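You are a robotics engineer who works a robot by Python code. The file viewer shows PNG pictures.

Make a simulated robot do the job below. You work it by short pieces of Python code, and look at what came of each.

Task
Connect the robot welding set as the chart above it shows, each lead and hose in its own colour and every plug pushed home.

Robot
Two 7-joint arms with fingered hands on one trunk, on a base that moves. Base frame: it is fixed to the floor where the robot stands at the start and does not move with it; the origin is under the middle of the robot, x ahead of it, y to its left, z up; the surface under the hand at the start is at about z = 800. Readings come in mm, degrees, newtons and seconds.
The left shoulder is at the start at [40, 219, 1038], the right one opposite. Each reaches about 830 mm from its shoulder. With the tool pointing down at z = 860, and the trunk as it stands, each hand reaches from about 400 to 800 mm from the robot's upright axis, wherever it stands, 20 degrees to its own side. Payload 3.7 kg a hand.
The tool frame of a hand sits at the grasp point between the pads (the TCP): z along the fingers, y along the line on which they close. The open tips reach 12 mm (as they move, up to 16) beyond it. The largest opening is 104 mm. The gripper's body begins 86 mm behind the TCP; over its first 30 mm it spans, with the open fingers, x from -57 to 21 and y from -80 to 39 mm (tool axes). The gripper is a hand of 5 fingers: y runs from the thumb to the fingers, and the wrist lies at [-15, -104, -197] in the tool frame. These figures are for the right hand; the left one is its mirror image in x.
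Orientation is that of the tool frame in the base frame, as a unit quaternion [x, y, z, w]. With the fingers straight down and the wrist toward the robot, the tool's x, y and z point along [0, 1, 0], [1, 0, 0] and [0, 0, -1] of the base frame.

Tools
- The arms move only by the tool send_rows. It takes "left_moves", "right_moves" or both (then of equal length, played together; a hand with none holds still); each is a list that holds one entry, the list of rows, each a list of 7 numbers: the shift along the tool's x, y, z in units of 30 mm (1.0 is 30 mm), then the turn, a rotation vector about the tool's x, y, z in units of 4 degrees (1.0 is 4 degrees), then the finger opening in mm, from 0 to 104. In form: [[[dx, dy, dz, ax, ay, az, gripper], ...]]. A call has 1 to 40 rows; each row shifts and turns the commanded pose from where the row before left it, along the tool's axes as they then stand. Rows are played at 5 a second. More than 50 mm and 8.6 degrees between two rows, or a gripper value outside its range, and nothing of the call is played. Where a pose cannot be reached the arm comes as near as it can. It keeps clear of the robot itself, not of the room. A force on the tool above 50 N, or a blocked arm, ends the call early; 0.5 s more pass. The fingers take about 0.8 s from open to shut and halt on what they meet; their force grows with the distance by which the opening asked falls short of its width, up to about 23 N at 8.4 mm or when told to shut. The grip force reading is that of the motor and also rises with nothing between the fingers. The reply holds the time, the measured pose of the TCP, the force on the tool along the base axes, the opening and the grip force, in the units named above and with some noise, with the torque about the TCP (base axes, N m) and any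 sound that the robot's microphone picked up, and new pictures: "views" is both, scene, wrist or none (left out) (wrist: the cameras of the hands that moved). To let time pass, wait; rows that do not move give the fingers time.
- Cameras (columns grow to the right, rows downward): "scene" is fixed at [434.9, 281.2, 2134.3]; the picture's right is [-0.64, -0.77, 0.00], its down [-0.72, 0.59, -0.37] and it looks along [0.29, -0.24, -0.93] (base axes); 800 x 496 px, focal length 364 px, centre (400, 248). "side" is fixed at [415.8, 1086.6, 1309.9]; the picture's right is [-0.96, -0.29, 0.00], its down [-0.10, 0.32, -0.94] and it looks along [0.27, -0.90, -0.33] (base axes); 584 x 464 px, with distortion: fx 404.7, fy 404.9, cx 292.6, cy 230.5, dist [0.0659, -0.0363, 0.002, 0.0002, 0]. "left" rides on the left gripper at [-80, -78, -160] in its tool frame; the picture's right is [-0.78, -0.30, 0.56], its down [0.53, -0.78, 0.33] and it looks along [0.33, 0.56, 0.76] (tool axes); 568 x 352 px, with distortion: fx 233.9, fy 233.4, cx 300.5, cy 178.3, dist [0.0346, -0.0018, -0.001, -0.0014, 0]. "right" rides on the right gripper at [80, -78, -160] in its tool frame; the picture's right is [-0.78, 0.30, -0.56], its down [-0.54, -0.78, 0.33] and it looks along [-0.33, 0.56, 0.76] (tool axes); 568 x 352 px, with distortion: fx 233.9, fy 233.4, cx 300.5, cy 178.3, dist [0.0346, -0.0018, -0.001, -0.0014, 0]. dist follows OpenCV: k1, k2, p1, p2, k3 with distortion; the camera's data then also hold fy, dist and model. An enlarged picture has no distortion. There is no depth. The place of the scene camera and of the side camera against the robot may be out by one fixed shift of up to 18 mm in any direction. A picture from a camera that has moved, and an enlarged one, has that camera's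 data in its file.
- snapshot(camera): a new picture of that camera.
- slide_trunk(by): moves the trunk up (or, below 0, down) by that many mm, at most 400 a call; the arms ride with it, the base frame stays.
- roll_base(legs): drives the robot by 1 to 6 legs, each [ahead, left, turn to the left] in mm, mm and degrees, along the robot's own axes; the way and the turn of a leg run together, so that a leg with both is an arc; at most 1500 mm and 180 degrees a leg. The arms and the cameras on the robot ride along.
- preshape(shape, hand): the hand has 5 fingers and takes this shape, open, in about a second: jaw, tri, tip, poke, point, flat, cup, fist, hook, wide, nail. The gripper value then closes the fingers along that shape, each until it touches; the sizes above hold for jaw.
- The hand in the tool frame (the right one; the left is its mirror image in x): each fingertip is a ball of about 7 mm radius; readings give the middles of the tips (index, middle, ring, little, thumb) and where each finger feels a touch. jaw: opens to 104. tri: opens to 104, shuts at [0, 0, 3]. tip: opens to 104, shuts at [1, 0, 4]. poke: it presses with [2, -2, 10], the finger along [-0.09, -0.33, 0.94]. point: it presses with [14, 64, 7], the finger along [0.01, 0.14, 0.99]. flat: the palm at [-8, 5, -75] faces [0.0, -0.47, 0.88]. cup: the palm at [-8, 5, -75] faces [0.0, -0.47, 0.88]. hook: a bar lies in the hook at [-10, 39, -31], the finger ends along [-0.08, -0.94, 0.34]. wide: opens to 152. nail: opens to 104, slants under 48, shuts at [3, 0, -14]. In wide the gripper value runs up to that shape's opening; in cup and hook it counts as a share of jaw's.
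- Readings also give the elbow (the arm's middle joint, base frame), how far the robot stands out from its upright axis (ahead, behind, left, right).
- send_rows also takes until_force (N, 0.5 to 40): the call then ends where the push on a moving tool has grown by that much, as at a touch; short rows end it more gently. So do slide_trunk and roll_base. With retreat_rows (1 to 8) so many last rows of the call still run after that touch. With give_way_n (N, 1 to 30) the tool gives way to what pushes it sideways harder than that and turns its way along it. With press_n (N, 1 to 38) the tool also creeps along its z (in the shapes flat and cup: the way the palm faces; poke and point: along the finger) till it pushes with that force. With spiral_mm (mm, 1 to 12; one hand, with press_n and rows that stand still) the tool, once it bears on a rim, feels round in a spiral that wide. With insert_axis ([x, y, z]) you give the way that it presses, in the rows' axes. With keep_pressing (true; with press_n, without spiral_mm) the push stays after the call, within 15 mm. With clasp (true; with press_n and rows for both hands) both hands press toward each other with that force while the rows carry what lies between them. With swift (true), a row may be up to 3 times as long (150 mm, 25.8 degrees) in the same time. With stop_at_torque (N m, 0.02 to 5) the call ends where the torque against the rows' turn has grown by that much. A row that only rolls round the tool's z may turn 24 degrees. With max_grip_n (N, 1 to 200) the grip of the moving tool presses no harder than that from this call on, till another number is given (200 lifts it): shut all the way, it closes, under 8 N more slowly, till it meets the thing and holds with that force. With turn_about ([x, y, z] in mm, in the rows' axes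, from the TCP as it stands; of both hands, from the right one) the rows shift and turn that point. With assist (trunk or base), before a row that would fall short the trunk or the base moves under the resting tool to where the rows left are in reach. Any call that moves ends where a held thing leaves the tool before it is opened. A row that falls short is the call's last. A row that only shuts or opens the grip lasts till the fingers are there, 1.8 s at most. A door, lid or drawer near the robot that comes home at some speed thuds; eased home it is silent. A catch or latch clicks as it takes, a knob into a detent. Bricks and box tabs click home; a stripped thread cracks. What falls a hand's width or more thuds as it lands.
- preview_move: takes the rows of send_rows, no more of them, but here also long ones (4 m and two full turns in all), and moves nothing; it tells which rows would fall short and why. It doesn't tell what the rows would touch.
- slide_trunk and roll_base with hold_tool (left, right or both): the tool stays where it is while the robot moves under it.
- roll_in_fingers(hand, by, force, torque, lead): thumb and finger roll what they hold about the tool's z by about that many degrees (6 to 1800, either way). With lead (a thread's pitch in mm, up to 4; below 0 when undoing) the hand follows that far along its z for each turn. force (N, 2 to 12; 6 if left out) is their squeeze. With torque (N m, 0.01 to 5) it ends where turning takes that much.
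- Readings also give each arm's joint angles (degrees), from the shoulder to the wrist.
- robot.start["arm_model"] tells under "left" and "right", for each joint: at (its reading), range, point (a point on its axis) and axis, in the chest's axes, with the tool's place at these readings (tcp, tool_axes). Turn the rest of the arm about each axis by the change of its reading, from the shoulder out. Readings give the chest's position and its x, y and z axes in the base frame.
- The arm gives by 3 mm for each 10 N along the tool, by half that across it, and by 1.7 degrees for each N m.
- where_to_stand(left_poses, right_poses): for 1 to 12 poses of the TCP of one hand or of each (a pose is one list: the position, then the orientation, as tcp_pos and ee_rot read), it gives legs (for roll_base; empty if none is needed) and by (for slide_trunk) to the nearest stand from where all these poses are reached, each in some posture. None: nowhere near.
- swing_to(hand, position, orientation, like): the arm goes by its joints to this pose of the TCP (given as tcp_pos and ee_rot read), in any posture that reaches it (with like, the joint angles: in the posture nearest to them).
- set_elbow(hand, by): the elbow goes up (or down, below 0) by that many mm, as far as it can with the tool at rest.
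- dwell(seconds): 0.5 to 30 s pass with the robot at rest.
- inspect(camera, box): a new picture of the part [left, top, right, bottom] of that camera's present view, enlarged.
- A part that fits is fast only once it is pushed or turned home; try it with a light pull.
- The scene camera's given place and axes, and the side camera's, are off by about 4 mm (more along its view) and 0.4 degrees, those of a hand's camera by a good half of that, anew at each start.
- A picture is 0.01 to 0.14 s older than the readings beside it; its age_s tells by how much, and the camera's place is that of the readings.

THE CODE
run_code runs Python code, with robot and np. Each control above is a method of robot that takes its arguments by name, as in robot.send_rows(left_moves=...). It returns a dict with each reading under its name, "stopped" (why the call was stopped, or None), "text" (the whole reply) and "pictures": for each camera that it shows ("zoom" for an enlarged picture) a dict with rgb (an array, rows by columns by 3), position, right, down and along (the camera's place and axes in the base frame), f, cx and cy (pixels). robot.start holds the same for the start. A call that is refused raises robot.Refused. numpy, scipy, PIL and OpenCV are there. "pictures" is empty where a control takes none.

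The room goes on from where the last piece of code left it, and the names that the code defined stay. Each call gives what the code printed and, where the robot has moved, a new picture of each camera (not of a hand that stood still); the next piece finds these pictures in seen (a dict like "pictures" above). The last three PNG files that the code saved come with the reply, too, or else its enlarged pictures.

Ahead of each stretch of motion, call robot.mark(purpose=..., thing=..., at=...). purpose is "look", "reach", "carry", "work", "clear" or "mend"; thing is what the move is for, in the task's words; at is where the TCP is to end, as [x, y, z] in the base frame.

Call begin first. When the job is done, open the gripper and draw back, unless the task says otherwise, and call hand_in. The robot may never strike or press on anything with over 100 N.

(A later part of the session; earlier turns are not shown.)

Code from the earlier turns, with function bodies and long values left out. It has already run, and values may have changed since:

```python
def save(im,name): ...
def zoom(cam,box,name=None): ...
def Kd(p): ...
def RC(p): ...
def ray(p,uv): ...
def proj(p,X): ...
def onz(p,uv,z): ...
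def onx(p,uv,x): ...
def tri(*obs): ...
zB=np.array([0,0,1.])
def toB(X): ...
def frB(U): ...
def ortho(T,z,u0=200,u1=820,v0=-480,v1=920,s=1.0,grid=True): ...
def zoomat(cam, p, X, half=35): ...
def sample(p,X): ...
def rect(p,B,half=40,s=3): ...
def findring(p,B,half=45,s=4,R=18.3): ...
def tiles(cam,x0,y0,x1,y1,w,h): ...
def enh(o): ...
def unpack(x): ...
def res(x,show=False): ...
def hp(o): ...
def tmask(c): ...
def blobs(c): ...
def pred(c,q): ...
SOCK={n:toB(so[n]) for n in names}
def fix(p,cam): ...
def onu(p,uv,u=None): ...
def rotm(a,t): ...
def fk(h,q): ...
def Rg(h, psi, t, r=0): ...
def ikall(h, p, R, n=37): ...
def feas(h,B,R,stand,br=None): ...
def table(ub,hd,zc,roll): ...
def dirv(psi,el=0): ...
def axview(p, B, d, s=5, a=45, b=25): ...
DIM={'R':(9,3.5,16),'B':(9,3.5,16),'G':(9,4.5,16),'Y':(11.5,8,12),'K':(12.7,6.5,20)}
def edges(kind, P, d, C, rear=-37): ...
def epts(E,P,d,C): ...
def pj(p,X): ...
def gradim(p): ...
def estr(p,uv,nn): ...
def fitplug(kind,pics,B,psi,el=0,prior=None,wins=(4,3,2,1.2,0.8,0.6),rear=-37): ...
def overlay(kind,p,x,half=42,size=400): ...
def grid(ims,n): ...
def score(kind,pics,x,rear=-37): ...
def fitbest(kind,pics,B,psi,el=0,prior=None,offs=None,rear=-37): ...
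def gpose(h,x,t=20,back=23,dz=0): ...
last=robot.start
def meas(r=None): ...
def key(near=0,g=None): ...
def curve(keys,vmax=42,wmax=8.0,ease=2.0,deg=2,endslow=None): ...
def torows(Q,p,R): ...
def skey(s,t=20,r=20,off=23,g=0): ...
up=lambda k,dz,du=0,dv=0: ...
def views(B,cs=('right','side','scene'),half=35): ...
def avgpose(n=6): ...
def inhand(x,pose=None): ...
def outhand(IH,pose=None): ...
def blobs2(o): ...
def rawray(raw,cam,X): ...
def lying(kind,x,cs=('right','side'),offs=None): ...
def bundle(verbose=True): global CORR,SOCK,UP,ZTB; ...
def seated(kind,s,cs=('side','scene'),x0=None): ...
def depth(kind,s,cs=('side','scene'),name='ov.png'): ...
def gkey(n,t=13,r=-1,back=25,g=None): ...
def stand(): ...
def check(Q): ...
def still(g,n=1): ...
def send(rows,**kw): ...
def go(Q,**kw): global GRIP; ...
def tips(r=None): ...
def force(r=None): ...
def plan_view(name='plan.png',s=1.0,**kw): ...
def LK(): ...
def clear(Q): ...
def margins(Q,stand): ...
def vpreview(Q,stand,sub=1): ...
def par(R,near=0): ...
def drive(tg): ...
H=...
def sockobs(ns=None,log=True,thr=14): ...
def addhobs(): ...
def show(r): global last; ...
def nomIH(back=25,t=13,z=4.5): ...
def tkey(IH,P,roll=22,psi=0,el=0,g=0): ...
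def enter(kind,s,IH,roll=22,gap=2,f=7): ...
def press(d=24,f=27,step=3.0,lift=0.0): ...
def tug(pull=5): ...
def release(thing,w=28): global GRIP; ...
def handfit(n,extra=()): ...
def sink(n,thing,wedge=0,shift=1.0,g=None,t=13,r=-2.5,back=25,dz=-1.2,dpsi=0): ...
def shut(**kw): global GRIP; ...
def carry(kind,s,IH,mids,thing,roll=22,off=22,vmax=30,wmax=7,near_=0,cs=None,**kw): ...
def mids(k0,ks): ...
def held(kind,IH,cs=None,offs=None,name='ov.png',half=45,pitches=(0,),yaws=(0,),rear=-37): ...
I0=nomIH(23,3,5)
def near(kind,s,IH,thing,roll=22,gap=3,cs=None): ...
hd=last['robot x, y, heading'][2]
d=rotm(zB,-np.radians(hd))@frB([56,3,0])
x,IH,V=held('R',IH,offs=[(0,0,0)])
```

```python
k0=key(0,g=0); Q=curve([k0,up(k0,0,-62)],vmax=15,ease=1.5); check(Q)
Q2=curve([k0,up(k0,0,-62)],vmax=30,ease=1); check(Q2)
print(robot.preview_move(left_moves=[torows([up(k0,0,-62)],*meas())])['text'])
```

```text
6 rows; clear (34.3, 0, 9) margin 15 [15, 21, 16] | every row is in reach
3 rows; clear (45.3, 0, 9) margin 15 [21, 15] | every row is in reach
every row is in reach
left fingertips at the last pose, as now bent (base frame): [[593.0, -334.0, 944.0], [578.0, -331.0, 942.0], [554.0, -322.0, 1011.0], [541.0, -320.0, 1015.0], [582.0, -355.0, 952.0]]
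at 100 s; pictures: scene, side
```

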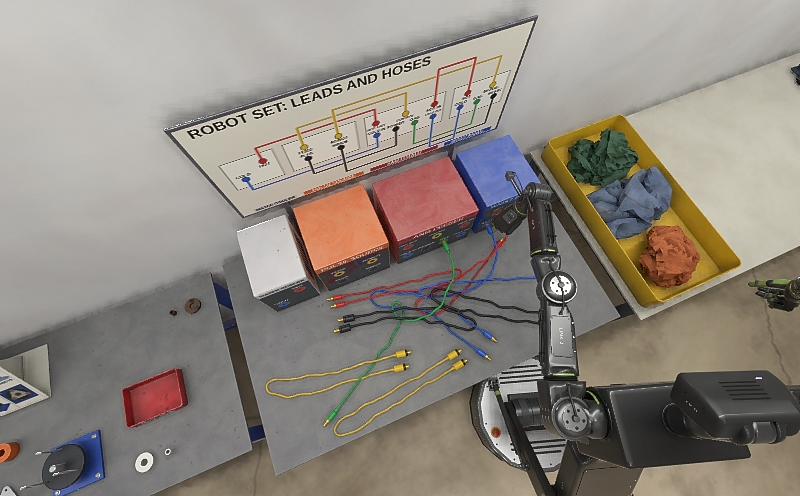

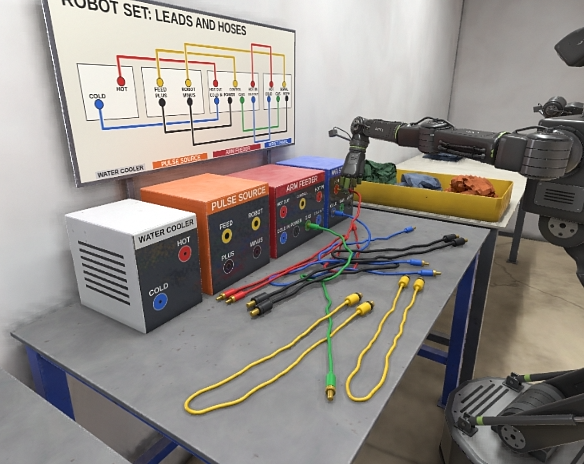

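```python
robot.mark(purpose='mend',thing='red hose plug',at=frB(up(k0,0,-20)[:3]).tolist())
go(curve([k0,up(k0,0,-20)],vmax=10,ease=1)); tips()
if last['left_joint angles'][3]>18:
    hd=last['robot x, y, heading'][2]; d=rotm(zB,-np.radians(hd))@frB([52,3,0])
    r=show(robot.roll_base(legs=[[float(d[0]),float(d[1]),0]],hold_tool='left')); tips(); print(np.array(stand()))
x,IH,V=held('R',IH,offs=[(0,0,0)]); print('tip - socket',x[:3]+16*dirv(x[3],x[4])-SOCK['W_HOT'])
```

```text
t 101.7 stopped: None | tcp [ 697.3 -165.4  950.4] [10.9  6.  19.9] | F [ 0.7  1.8 -1.8] | w 9.9 g 23.2 | q [  94.   12.  -97.   38.   83. -100.  147.]
   > left_touch: [[-10.0, 7.9, 3.7], [10.0, 10.7, 2.1], -, -, [-3.4, -7.9, 3.2]]
tips z [944.  942.4 952.2] tool [[-9.5, 12.5, 3.3], [10.3, 11.7, 3.2], [-2.1, -12.0, 2.7]]
t 103.6 stopped: None | tcp [ 696.  -165.   951.7] [10.7  6.  19.9] | F [ 0.8  1.  -1.2] | w 9.7 g 22.8 | q [  95.   21.  -95.   62.   85. -104.  162.]
   > left_touch: [[-8.8, 7.0, 3.9], [8.8, 12.0, 2.6], -, -, [-2.9, -8.1, 2.9]]
tips z [945.7 943.5 953.8] tool [[-9.7, 10.7, 3.5], [8.1, 13.3, 3.1], [-1.3, -12.7, 2.5]]
[  75.4 -153.1  -18.3 1150.3]
held [ 723.1 -166.3  948.6   -1.     5.9] (181, 195) 2.02 in hand [-25.8  -4.9   7.8] pitch 4.4 yaw -13.1 mid [0.  1.  5.8]
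tip - socket [-25.1   1.2   5.7]
at 104 s; pictures: scene, right, left, side, ov.png
```

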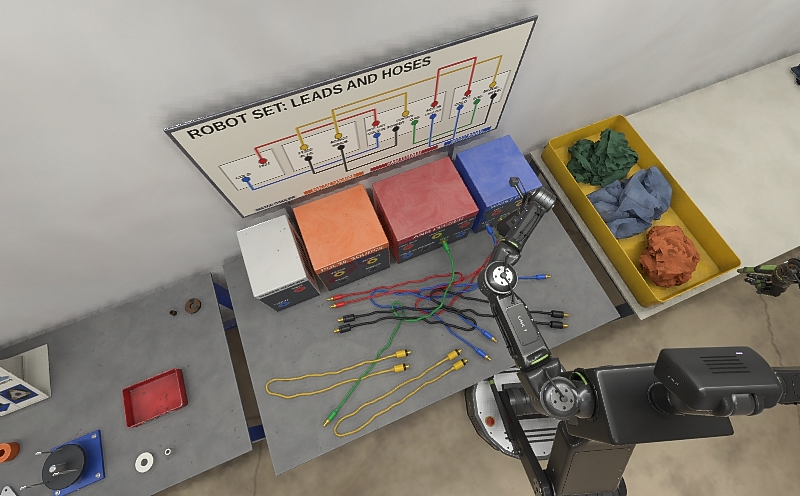

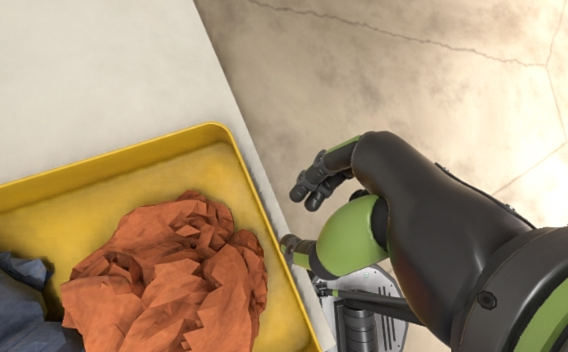

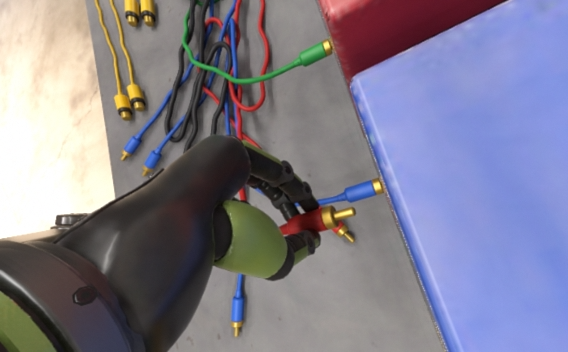

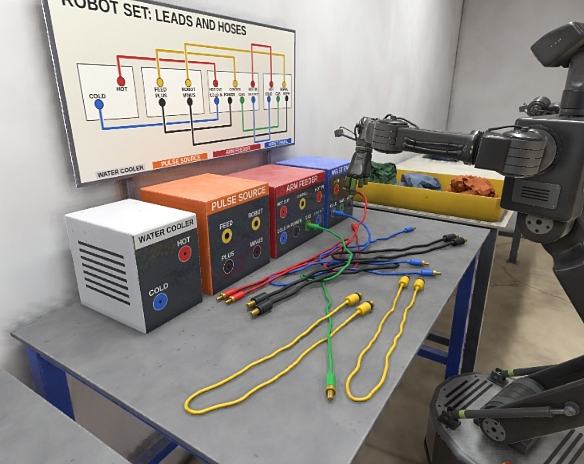

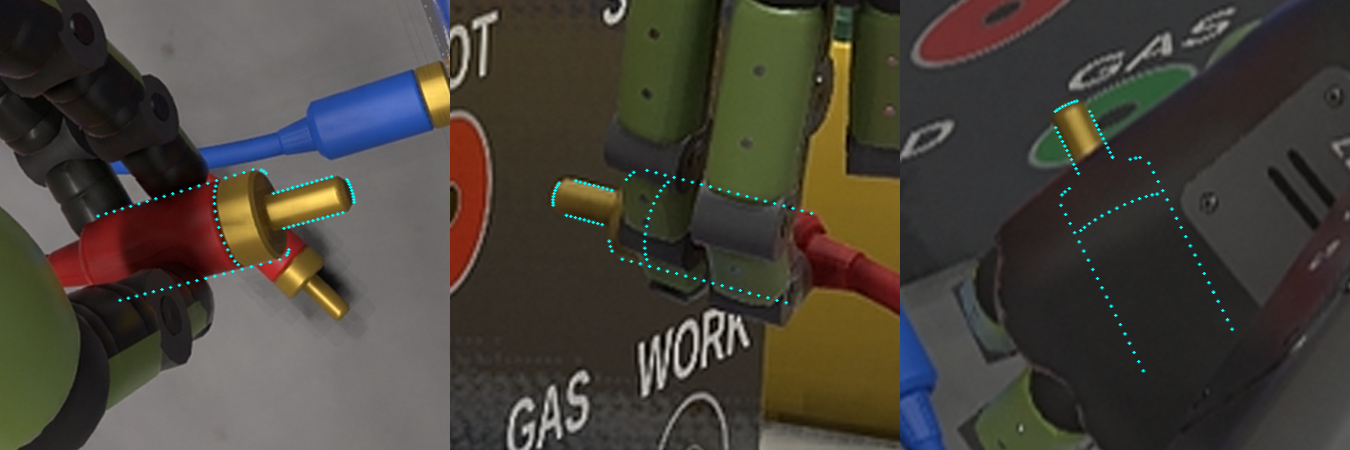

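```python
ks=tkey(IH,SOCK['W_HOT']-[16+3,0,0.6],roll=20,el=2); k0=key(0,g=0); mid=ks.copy(); mid[0]=(k0[0]+ks[0])/2
Q=curve([k0,mid,ks],vmax=12,wmax=4,ease=1); print(ks,clear([up(ks,0,14)]))
if check(np.vstack([Q,[up(ks,0,20)]])):
    robot.mark(purpose='work',thing='red hose plug into wrist panel HOT',at=frB(up(ks,0,19)[:3]).tolist())
    go(Q); tips(); x,IH,V=held('R',IH,offs=[(0,0,0)]); print('tip - socket',x[:3]+16*dirv(x[3],x[4])-SOCK['W_HOT'])
```

```text
[ 718.2 -166.9  948.8   13.2    1.7   20.     0. ] (12.7, 0, 9)
4 rows; clear (7.3, 3, 9) margin 15 [15, 21] | every row is in reach
t 104.5 stopped: None | tcp [ 718.2 -167.   948.8] [13.1  1.6 20. ] | F [-0.2  1.8 -1.3] | w 9.3 g 22.8 | q [  94.   15.  -94.   46.   86. -104.  152.]
   > left_touch: [[-8.8, 6.8, 4.0], [8.9, 11.7, 3.3], -, -, [-0.7, -8.4, 3.0]]
tips z [942.1 941.1 951.4] tool [[-9.7, 10.7, 3.5], [8.1, 13.3, 3.1], [0.1, -13.0, 2.0]]
held [ 745.7 -168.6  944.7   -3.1    3.2] (125, 136) 1.45 in hand [-26.2  -5.9   7.3] pitch 4.2 yaw -16.4 mid [0.  1.9 5.3]
tip - socket [-2.4 -1.6  1. ]
at 105 s; pictures: scene, left, side, ov.png
```

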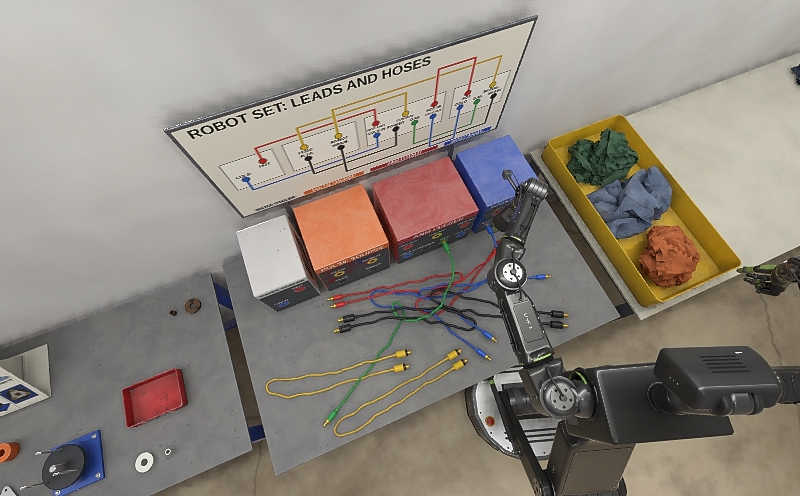

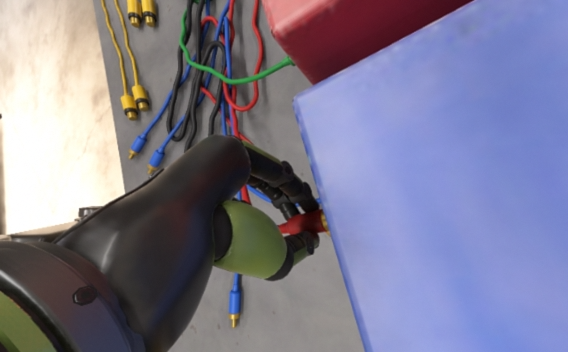

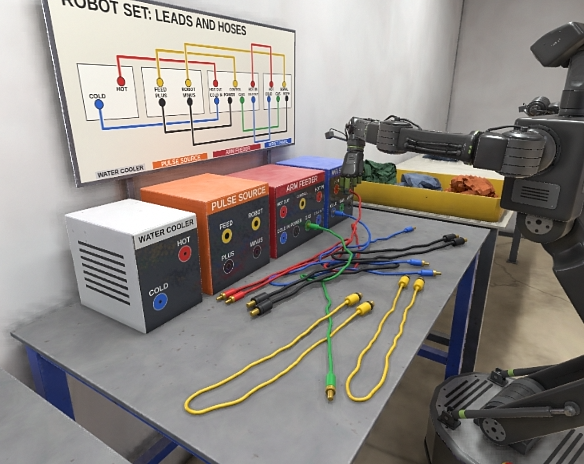

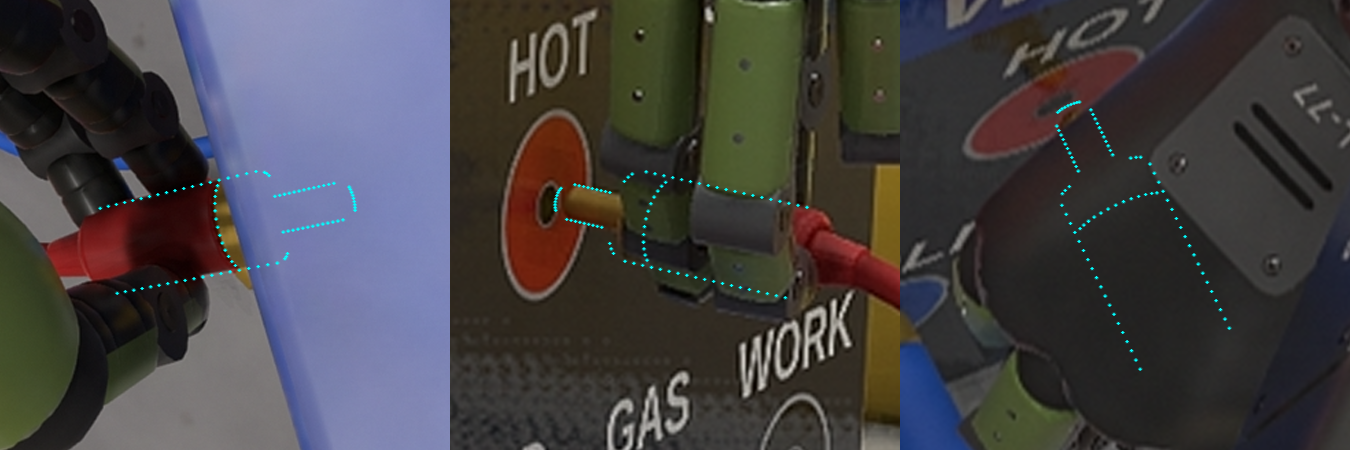

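```python
def enter(kind,e,f=7,k=1.0):
    L=DIM[kind][2]; k0=key(0,g=0); a=up(k0,-k*e[2],max(0,-e[0]-2.0),-k*e[1])
    Q=[a]+[up(a,0,d) for d in np.arange(1.5,L+7,3.0)]
    r=go(Q,until_force=f); tips(); print('went',meas()[0]-k0[:3]); return r
r=enter('R',np.array([-2.4,-1.4,0.9])); depth('R','W_HOT')
```

```text
t 106.5 stopped: stopped in row 7 (left hand): the force on the tool changed by as much as was asked; the commanded pose now lies on the row's line, as far along as the tool got | tcp [ 730.3 -164.7  947.6] [13.2  1.7 20.1] | F [-2.2  1.7 -0.7] | w 9.2 g 23.2 | q [  93.   13.  -94.   40.   84. -104.  148.]
   > left_touch: [[-9.4, 6.1, 4.2], [7.9, 11.8, 3.5], -, -, [-0.7, -9.2, 2.6]]
tips z [940.9 940.1 949. ] tool [[-11.5, 9.9, 3.9], [6.9, 13.1, 3.0], [-0.1, -13.2, 3.3]]
went [12.   2.3 -1.2]
W_HOT gap -1.8 score 1.35
at 107 s; pictures: scene, left, side, ov.png
```

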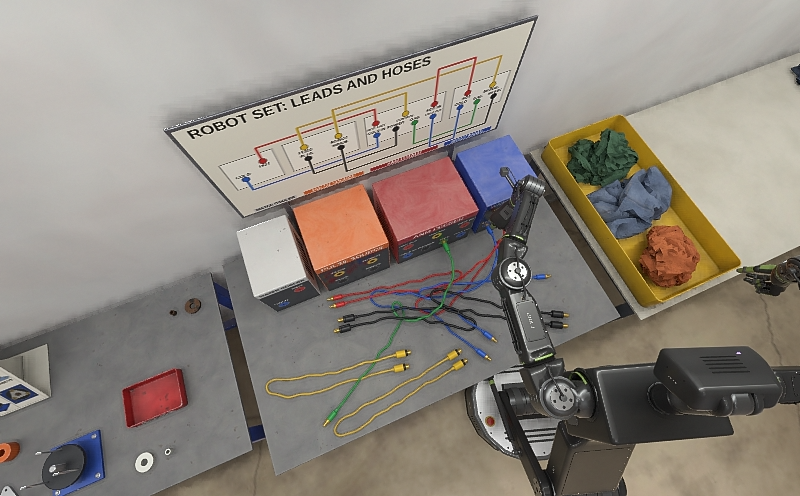

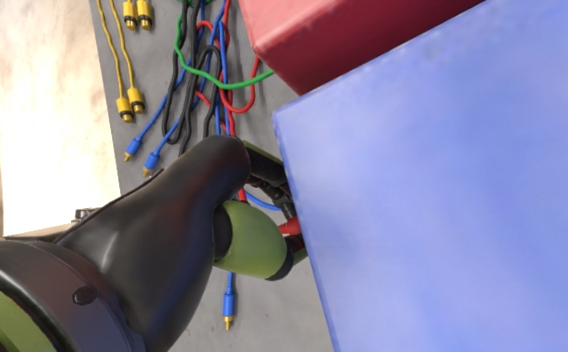

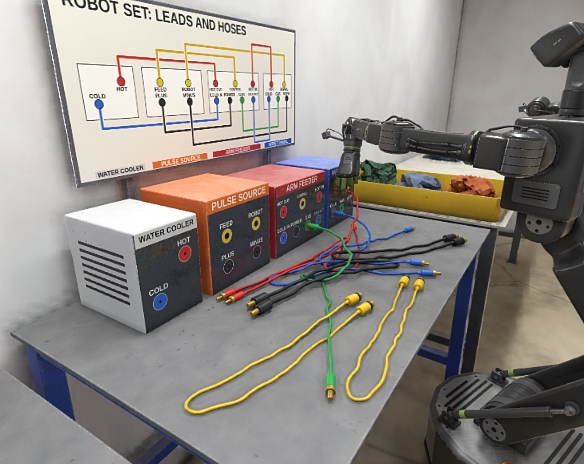

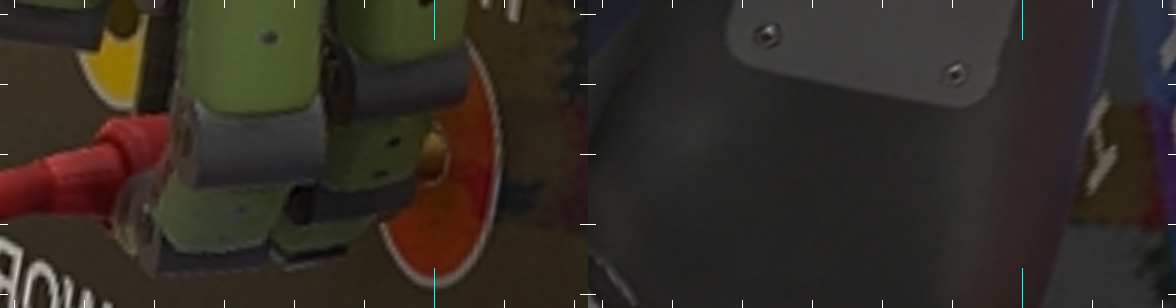

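```python
def square(s,mid,roll,t=12,psi=2,du=0.5):
    # turn the hand about the grip's middle (tool point 'mid') and put that point on the socket's axis
    p,R=meas(); c=p+R@mid; Rn=Rg(H,psi,t,roll); tgt=np.array([c[0]+du,SOCK[s][1],SOCK[s][2]]); print('grip centre off axis',(c-tgt)[1:])
    k=np.array([*(tgt-Rn@mid),psi,t,roll,0]); r=go(curve([key(0,g=0),k],vmax=5,wmax=5,ease=1)); tips(); return r
r=square('W_HOT',np.array([0,1.5,5.0]),20); print(r['left_ft_torque']); depth('R','W_HOT')
```

```text
grip centre off axis [ 2.8 -2.2]
t 107.8 stopped: None | tcp [ 729.5 -166.5  947.7] [ 2.5 11.6 19.7] | F [-1.4  2.6 -3.1] | w 9.6 g 23.1 | q [ 94.  20. -96.  58.  78. -99. 154.]
   > left_touch: [[-9.1, 8.0, 3.9], [9.2, 8.1, 2.1], -, -, [-3.1, -8.3, 3.2]]
tips z [941.2 941.  949.5] tool [[-9.3, 12.0, 4.6], [9.2, 10.9, 1.4], [-2.3, -13.2, 3.3]]
[0.06, 0.04, -0.08]
W_HOT gap -2.0 score 1.85
at 108 s; pictures: scene, left, side, ov.png
```

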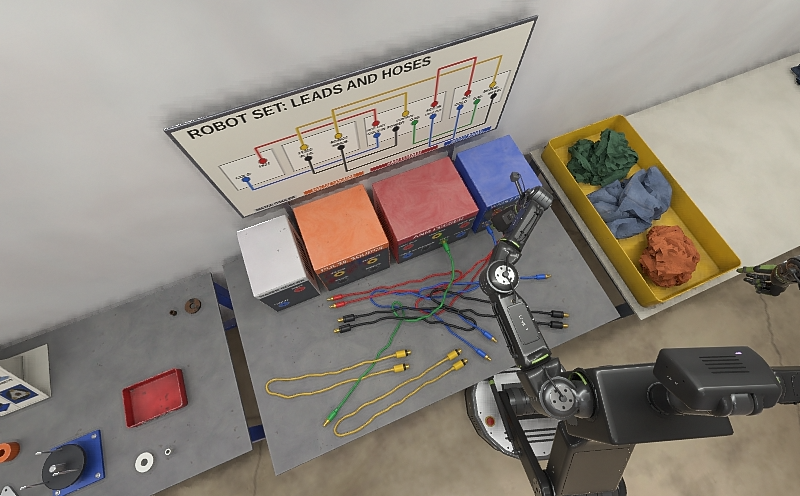

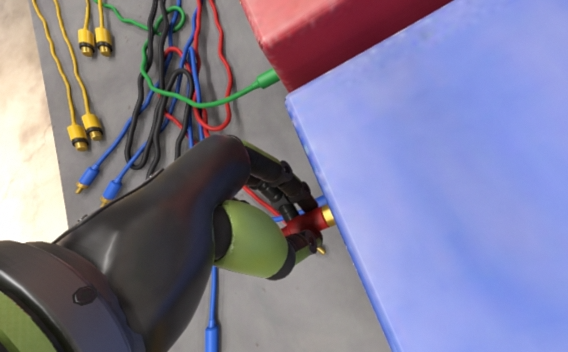

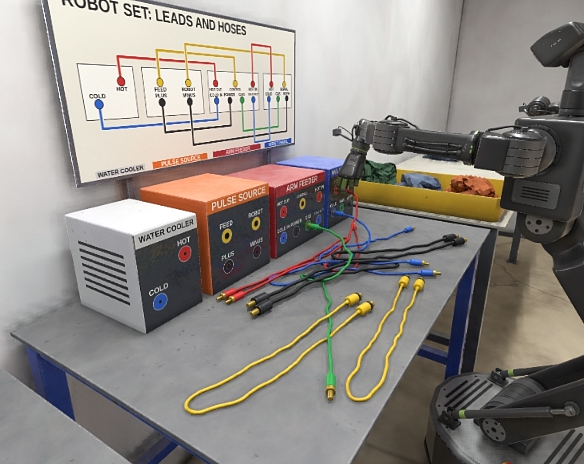

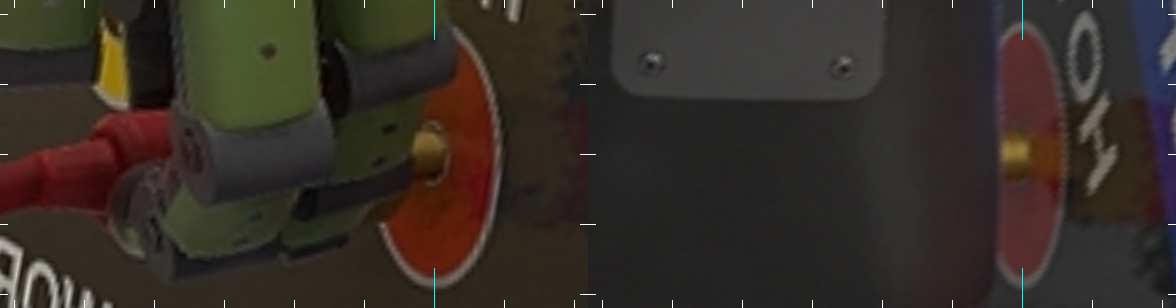

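```python
r=press(d=27,lift=1.2); print(r['left_ft_torque']); depth('R','W_HOT')
```

```text
t 110.0 stopped: None | tcp [ 748.  -165.6  950.4] [ 2.7 11.  19.5] | F [-20.7   6.6  -3.4] | w 10.4 g 22.7 | q [ 94.  15. -96.  47.  78. -98. 147.]
   > left_touch: [[-5.5, 9.8, 3.3], [8.5, 11.6, 2.4], -, -, [8.8, -5.3, 0.6]]
tips z [944.  941.6 951.1] tool [[-6.6, 13.4, 3.4], [8.6, 13.9, 2.8], [9.4, -10.6, 1.2]]
[0.06, 0.1, 0.19]
W_HOT gap 13.6 score 1.11
at 110 s; pictures: scene, left, side, ov.png
```

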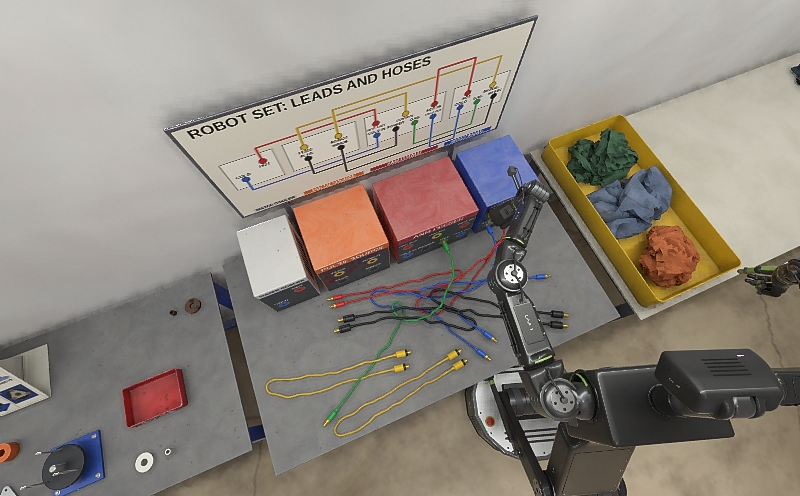

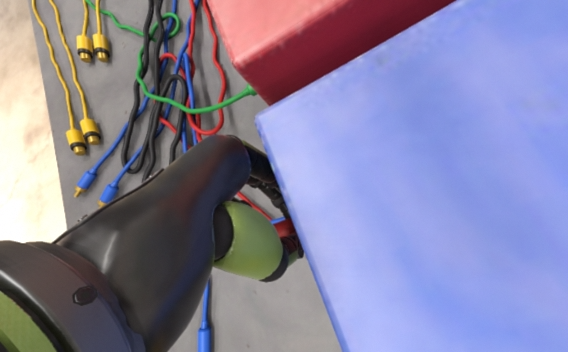

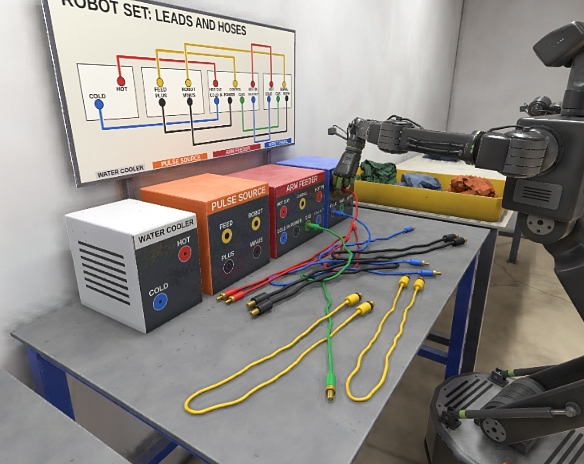

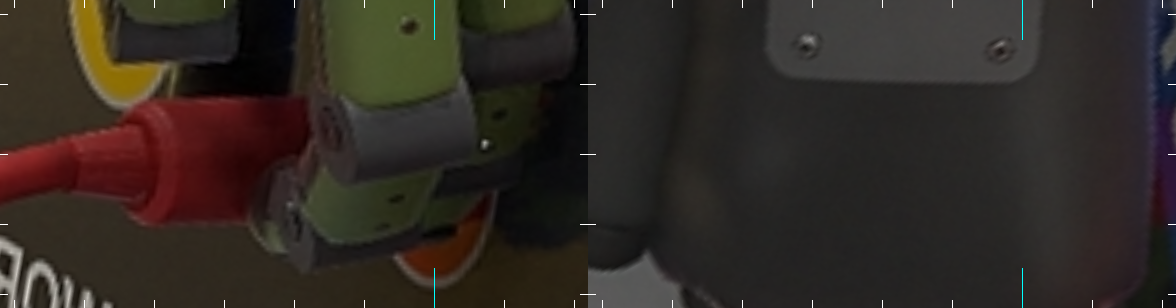

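```python
k0=key(0,g=0); r=go([up(k0,-0.5,1.5,2),up(k0,-1,3.5,3),up(k0,-1,6,3)],until_force=9); tips(); print(r['left_ft_torque']); depth('R','W_HOT')
```

```text
t 110.9 stopped: None | tcp [ 751.9 -167.   950.1] [ 2.6 10.8 19.6] | F [-24.2   2.9  -2.4] | w 10.4 g 23.0 | q [ 93.  15. -96.  45.  78. -97. 145.]
   > left_touch: [[-6.5, 10.0, 4.9], [8.8, 9.9, 2.5], -, -, [11.0, -6.2, 1.1]]
tips z [943.  941.3 951.1] tool [[-6.4, 12.8, 4.3], [8.6, 13.9, 2.8], [11.5, -11.3, 0.8]]
[0.05, 0.15, 0.25]
W_HOT gap 16.6 score 1.28
at 111 s; pictures: scene, left, side, ov.png
```

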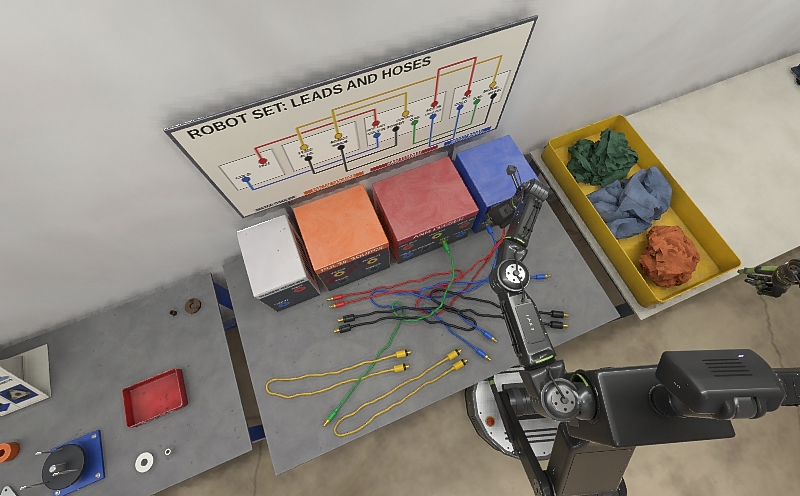

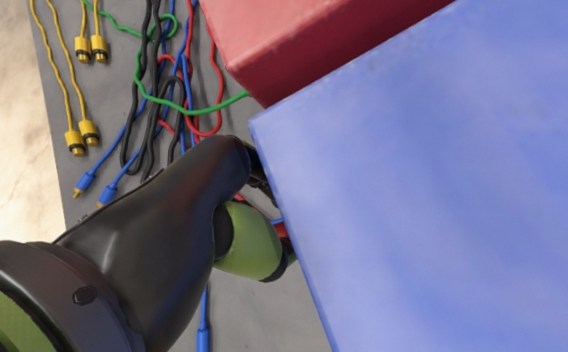

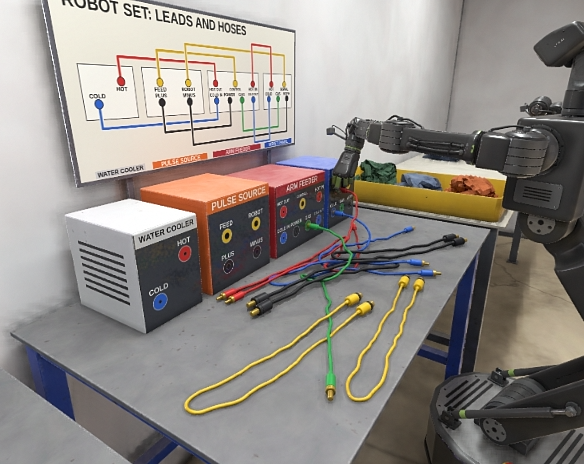

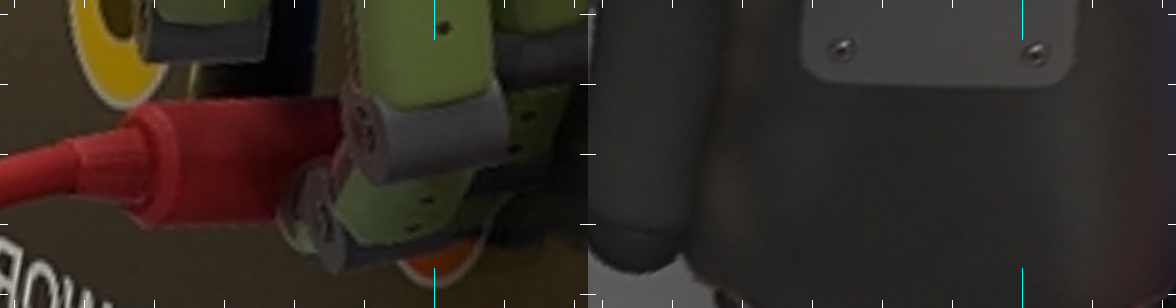

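```python
robot.mark(purpose='mend',thing='red hose plug into wrist panel HOT',at=frB(SOCK['W_HOT']-[51,0,-4]).tolist())
k0=key(0,g=0); a=up(k0,0,-8); b=up(k0,0,-15); b[6]=24
go([a,b,b]); tips()
IH=nomIH(47,12,4.2); IH[0][1]=0; IH[0][2]=4.2+47*np.tan(np.radians(12))
g_=depth('R','W_HOT')
```

```text
t 112.0 stopped: None | tcp [ 748.2 -164.1  948.6] [ 2.  11.9 20.1] | F [-0.6 -0.7 -0.2] | w 24.9 g 0.2 | q [ 94.  18. -95.  52.  77. -97. 149.]
tips z [939.3 936.1 952.3] tool [[-6.5, 19.1, 4.4], [8.0, 20.6, 4.2], [4.5, -19.3, 2.2]]
W_HOT gap 11.0 score 1.22
at 112 s; pictures: scene, right, left, side, ov.png
```

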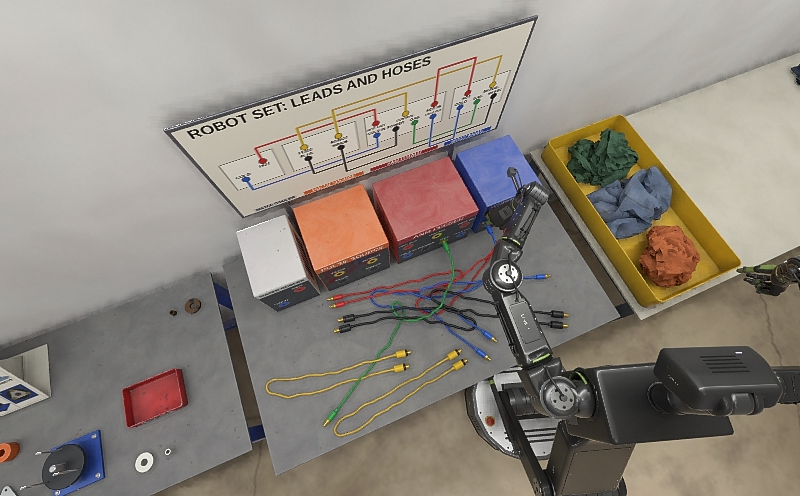

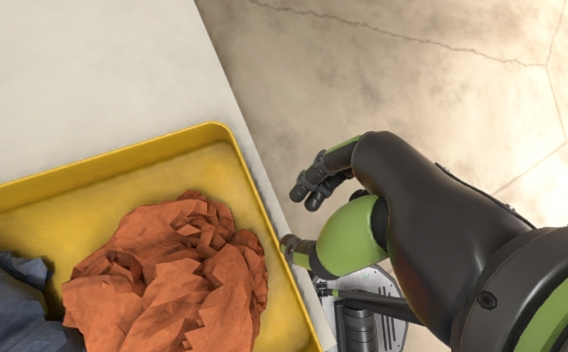

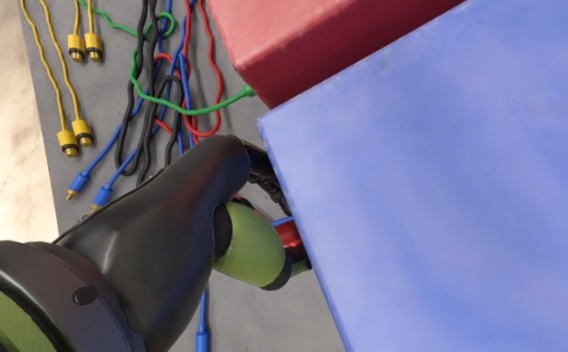

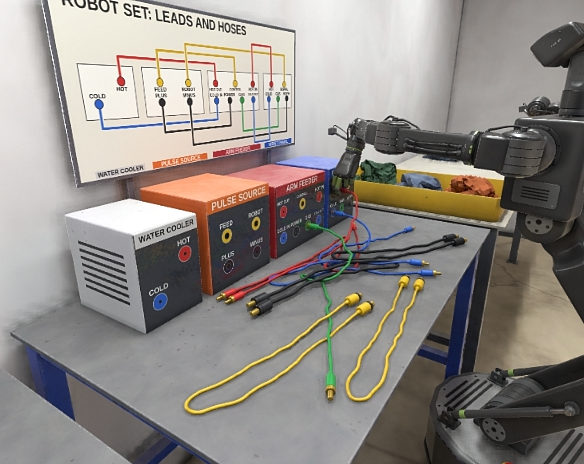

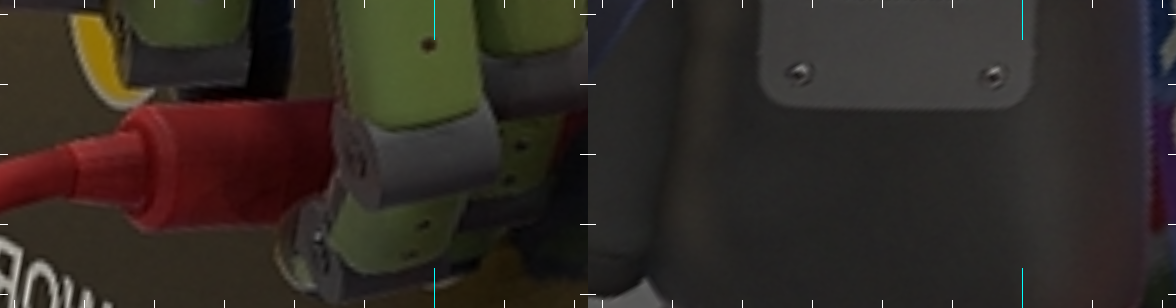

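```python
def rearkey(s,gap,roll,t=12,psi=4,sag=(1.0,-1.8),g=24,back=47):
    R=Rg(H,psi,t,roll); c=SOCK[s]+[-gap-back,sag[0],sag[1]]; return np.array([*(c-R@[0,0,3.6]),psi,t,roll,g])
k=rearkey('W_HOT',4.2,20); print(k); Q=curve([key(0,g=24),k],vmax=14,ease=1.2)
if check(Q):
    go(Q); tips(); shut(); print(force())
    depth('R','W_HOT',cs=('side','left'))
```

```text
[ 712.1 -165.7  946.1    4.    12.    20.    24. ]
4 rows; clear (9.9, 0, 7) margin 14 [21, 14] | every row is in reach
t 113.3 stopped: None | tcp [ 712.7 -166.3  947.3] [ 3.7 12.2 19.7] | F [-0.4 -0.   0.2] | w 23.6 g 0.0 | q [ 94.  22. -96.  65.  79. -99. 160.]
tips z [938.8 935.4 950.8] tool [[-10.0, 18.9, 4.5], [9.3, 18.1, 4.3], [0.7, -20.3, 3.5]]
t 115.0 stopped: None | tcp [ 713.  -165.2  946.6] [ 4.  12.2 19.8] | F [0.8 1.5 0.3] | w 4.8 g 22.9 | q [  94.   22.  -96.   65.   79. -100.  160.]
   > left_mean force: [-0.32, 1.57, 0.11]
   > left_touch: [[-8.1, 7.1, 4.6], -, -, -, [2.3, -3.3, 3.3]]
tips z [940.1 936.5 946.3] tool [[-9.1, 11.5, 4.8], [15.5, 8.6, 4.5], [2.5, -9.3, 3.2]]
[-0.7  1.4  0.1]
W_HOT gap 5.0 score 2.96
at 115 s; pictures: scene, left, side, ov.png
```

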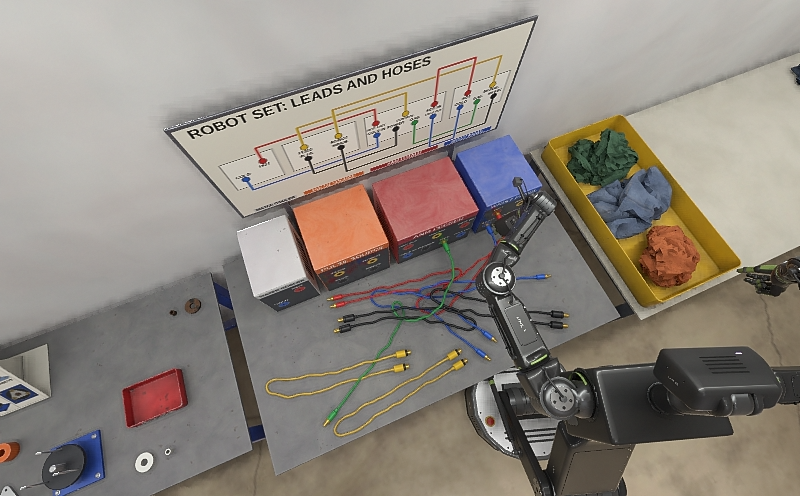

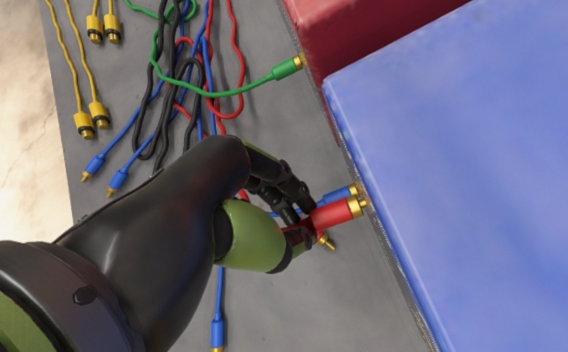

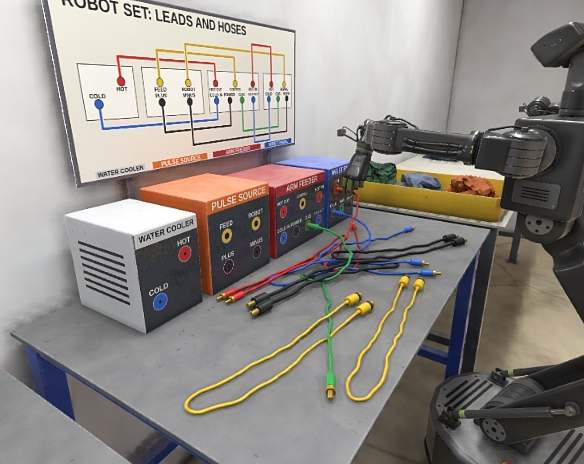

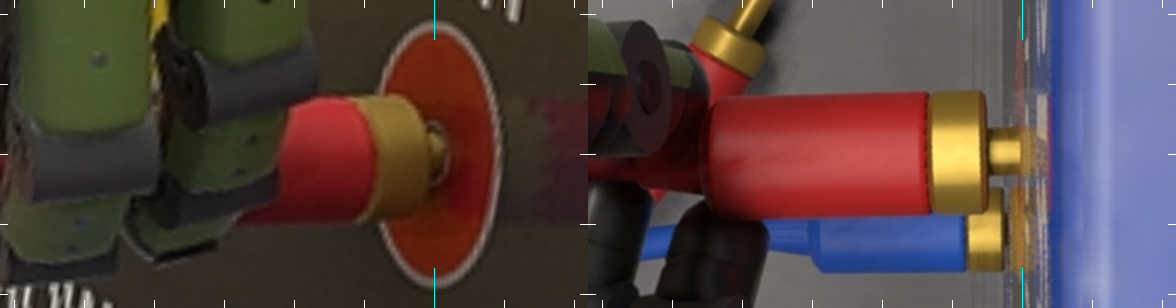

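```python
robot.mark(purpose='work',thing='red hose plug into wrist panel HOT',at=frB(SOCK['W_HOT']-[35,0,-4]).tolist())
r=press(d=27,f=32,lift=1.0); print(r['left_ft_torque']); depth('R','W_HOT',cs=('side','left'))
```

```text
t 117.5 stopped: None | tcp [ 725.5 -167.8  948.7] [ 4.1 11.1 19.5] | F [-27.3   2.4   0.1] | w 4.7 g 22.6 | q [ 94.  18. -96.  56.  79. -99. 154.]
   > left_touch: [[-7.4, 10.0, 4.4], [11.4, 5.5, 3.3], -, -, [7.3, -2.0, 2.4]]
   > heard: snap
tips z [942.  938.  948.6] tool [[-8.1, 13.4, 4.0], [12.5, 10.9, 5.2], [9.6, -6.9, 0.7]]
[0.05, 0.11, 0.12]
W_HOT gap 0.6 score 2.60
at 117 s; pictures: scene, right, left, side, ov.png
```

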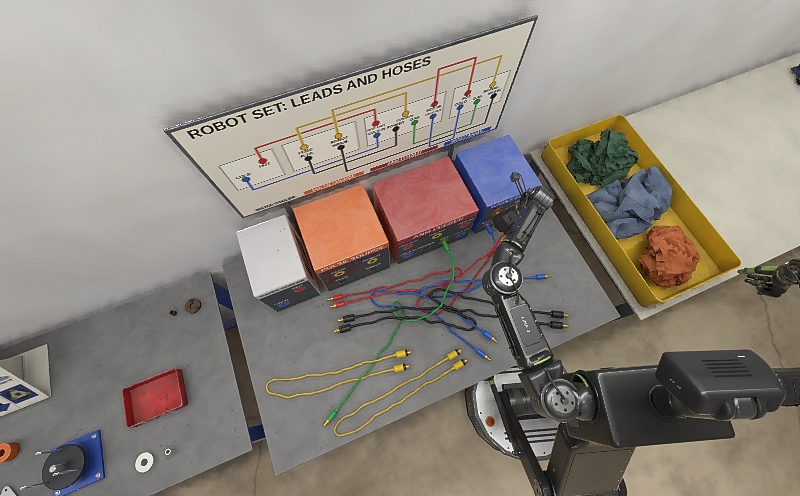

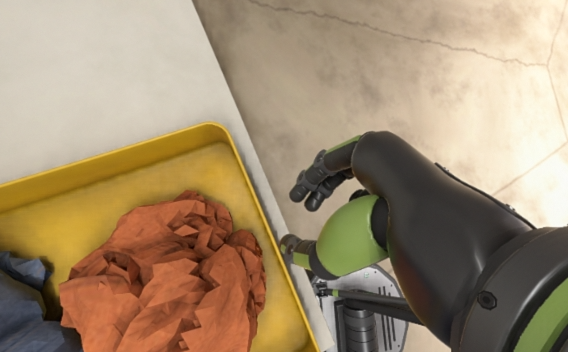

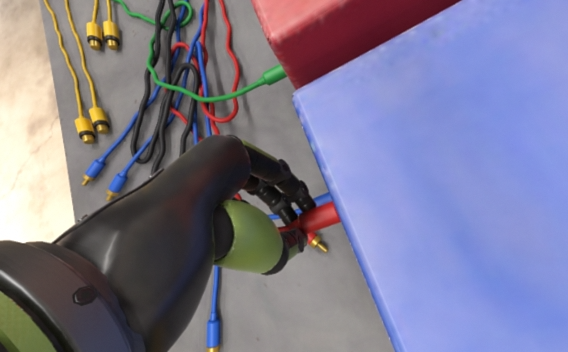

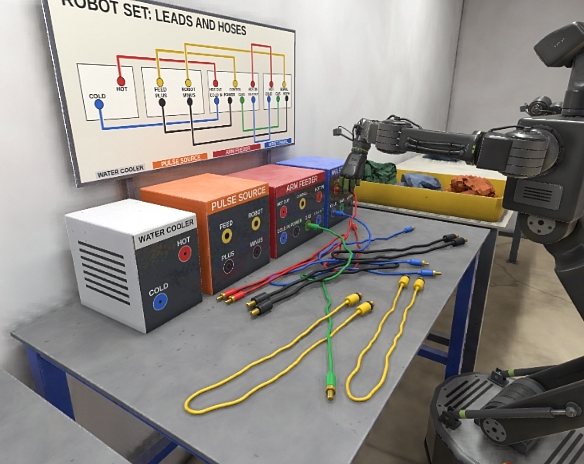

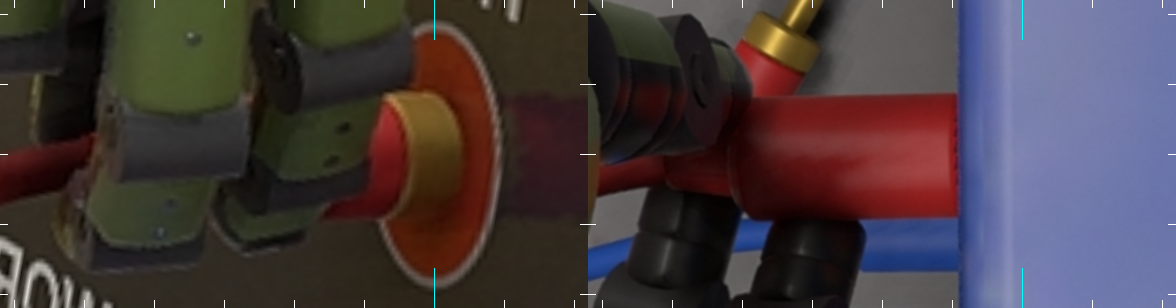

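```python
r=tug()
if force()[0]>2: release('red hose plug',26)
depth('R','W_HOT',cs=('side','left'),name='d.png')
Tn=plan_view()
```

```text
t 118.7 stopped: None | tcp [ 723.8 -166.9  947.6] [ 4.2 12.3 19.8] | F [7.4 0.1 0.6] | w 3.8 g 23.4 | q [  94.   21.  -95.   62.   78. -100.  158.]
   > left_touch: [[-7.3, 7.9, 4.2], [9.8, 7.0, 4.3], -, -, [6.0, -3.2, 2.3]]
t 120.8 stopped: None | tcp [ 722.1 -165.5  948. ] [ 4.1 12.5 19.9] | F [ 0.3 -0.4  0.4] | w 27.3 g 0.0 | q [ 94.  21. -95.  61.  78. -99. 158.]
   > left_mean force: [-0.6, 0.15, -0.18]
W_HOT gap 0.6 score 2.46
at 121 s; pictures: scene, right, left, side, d.png, plan.png
```

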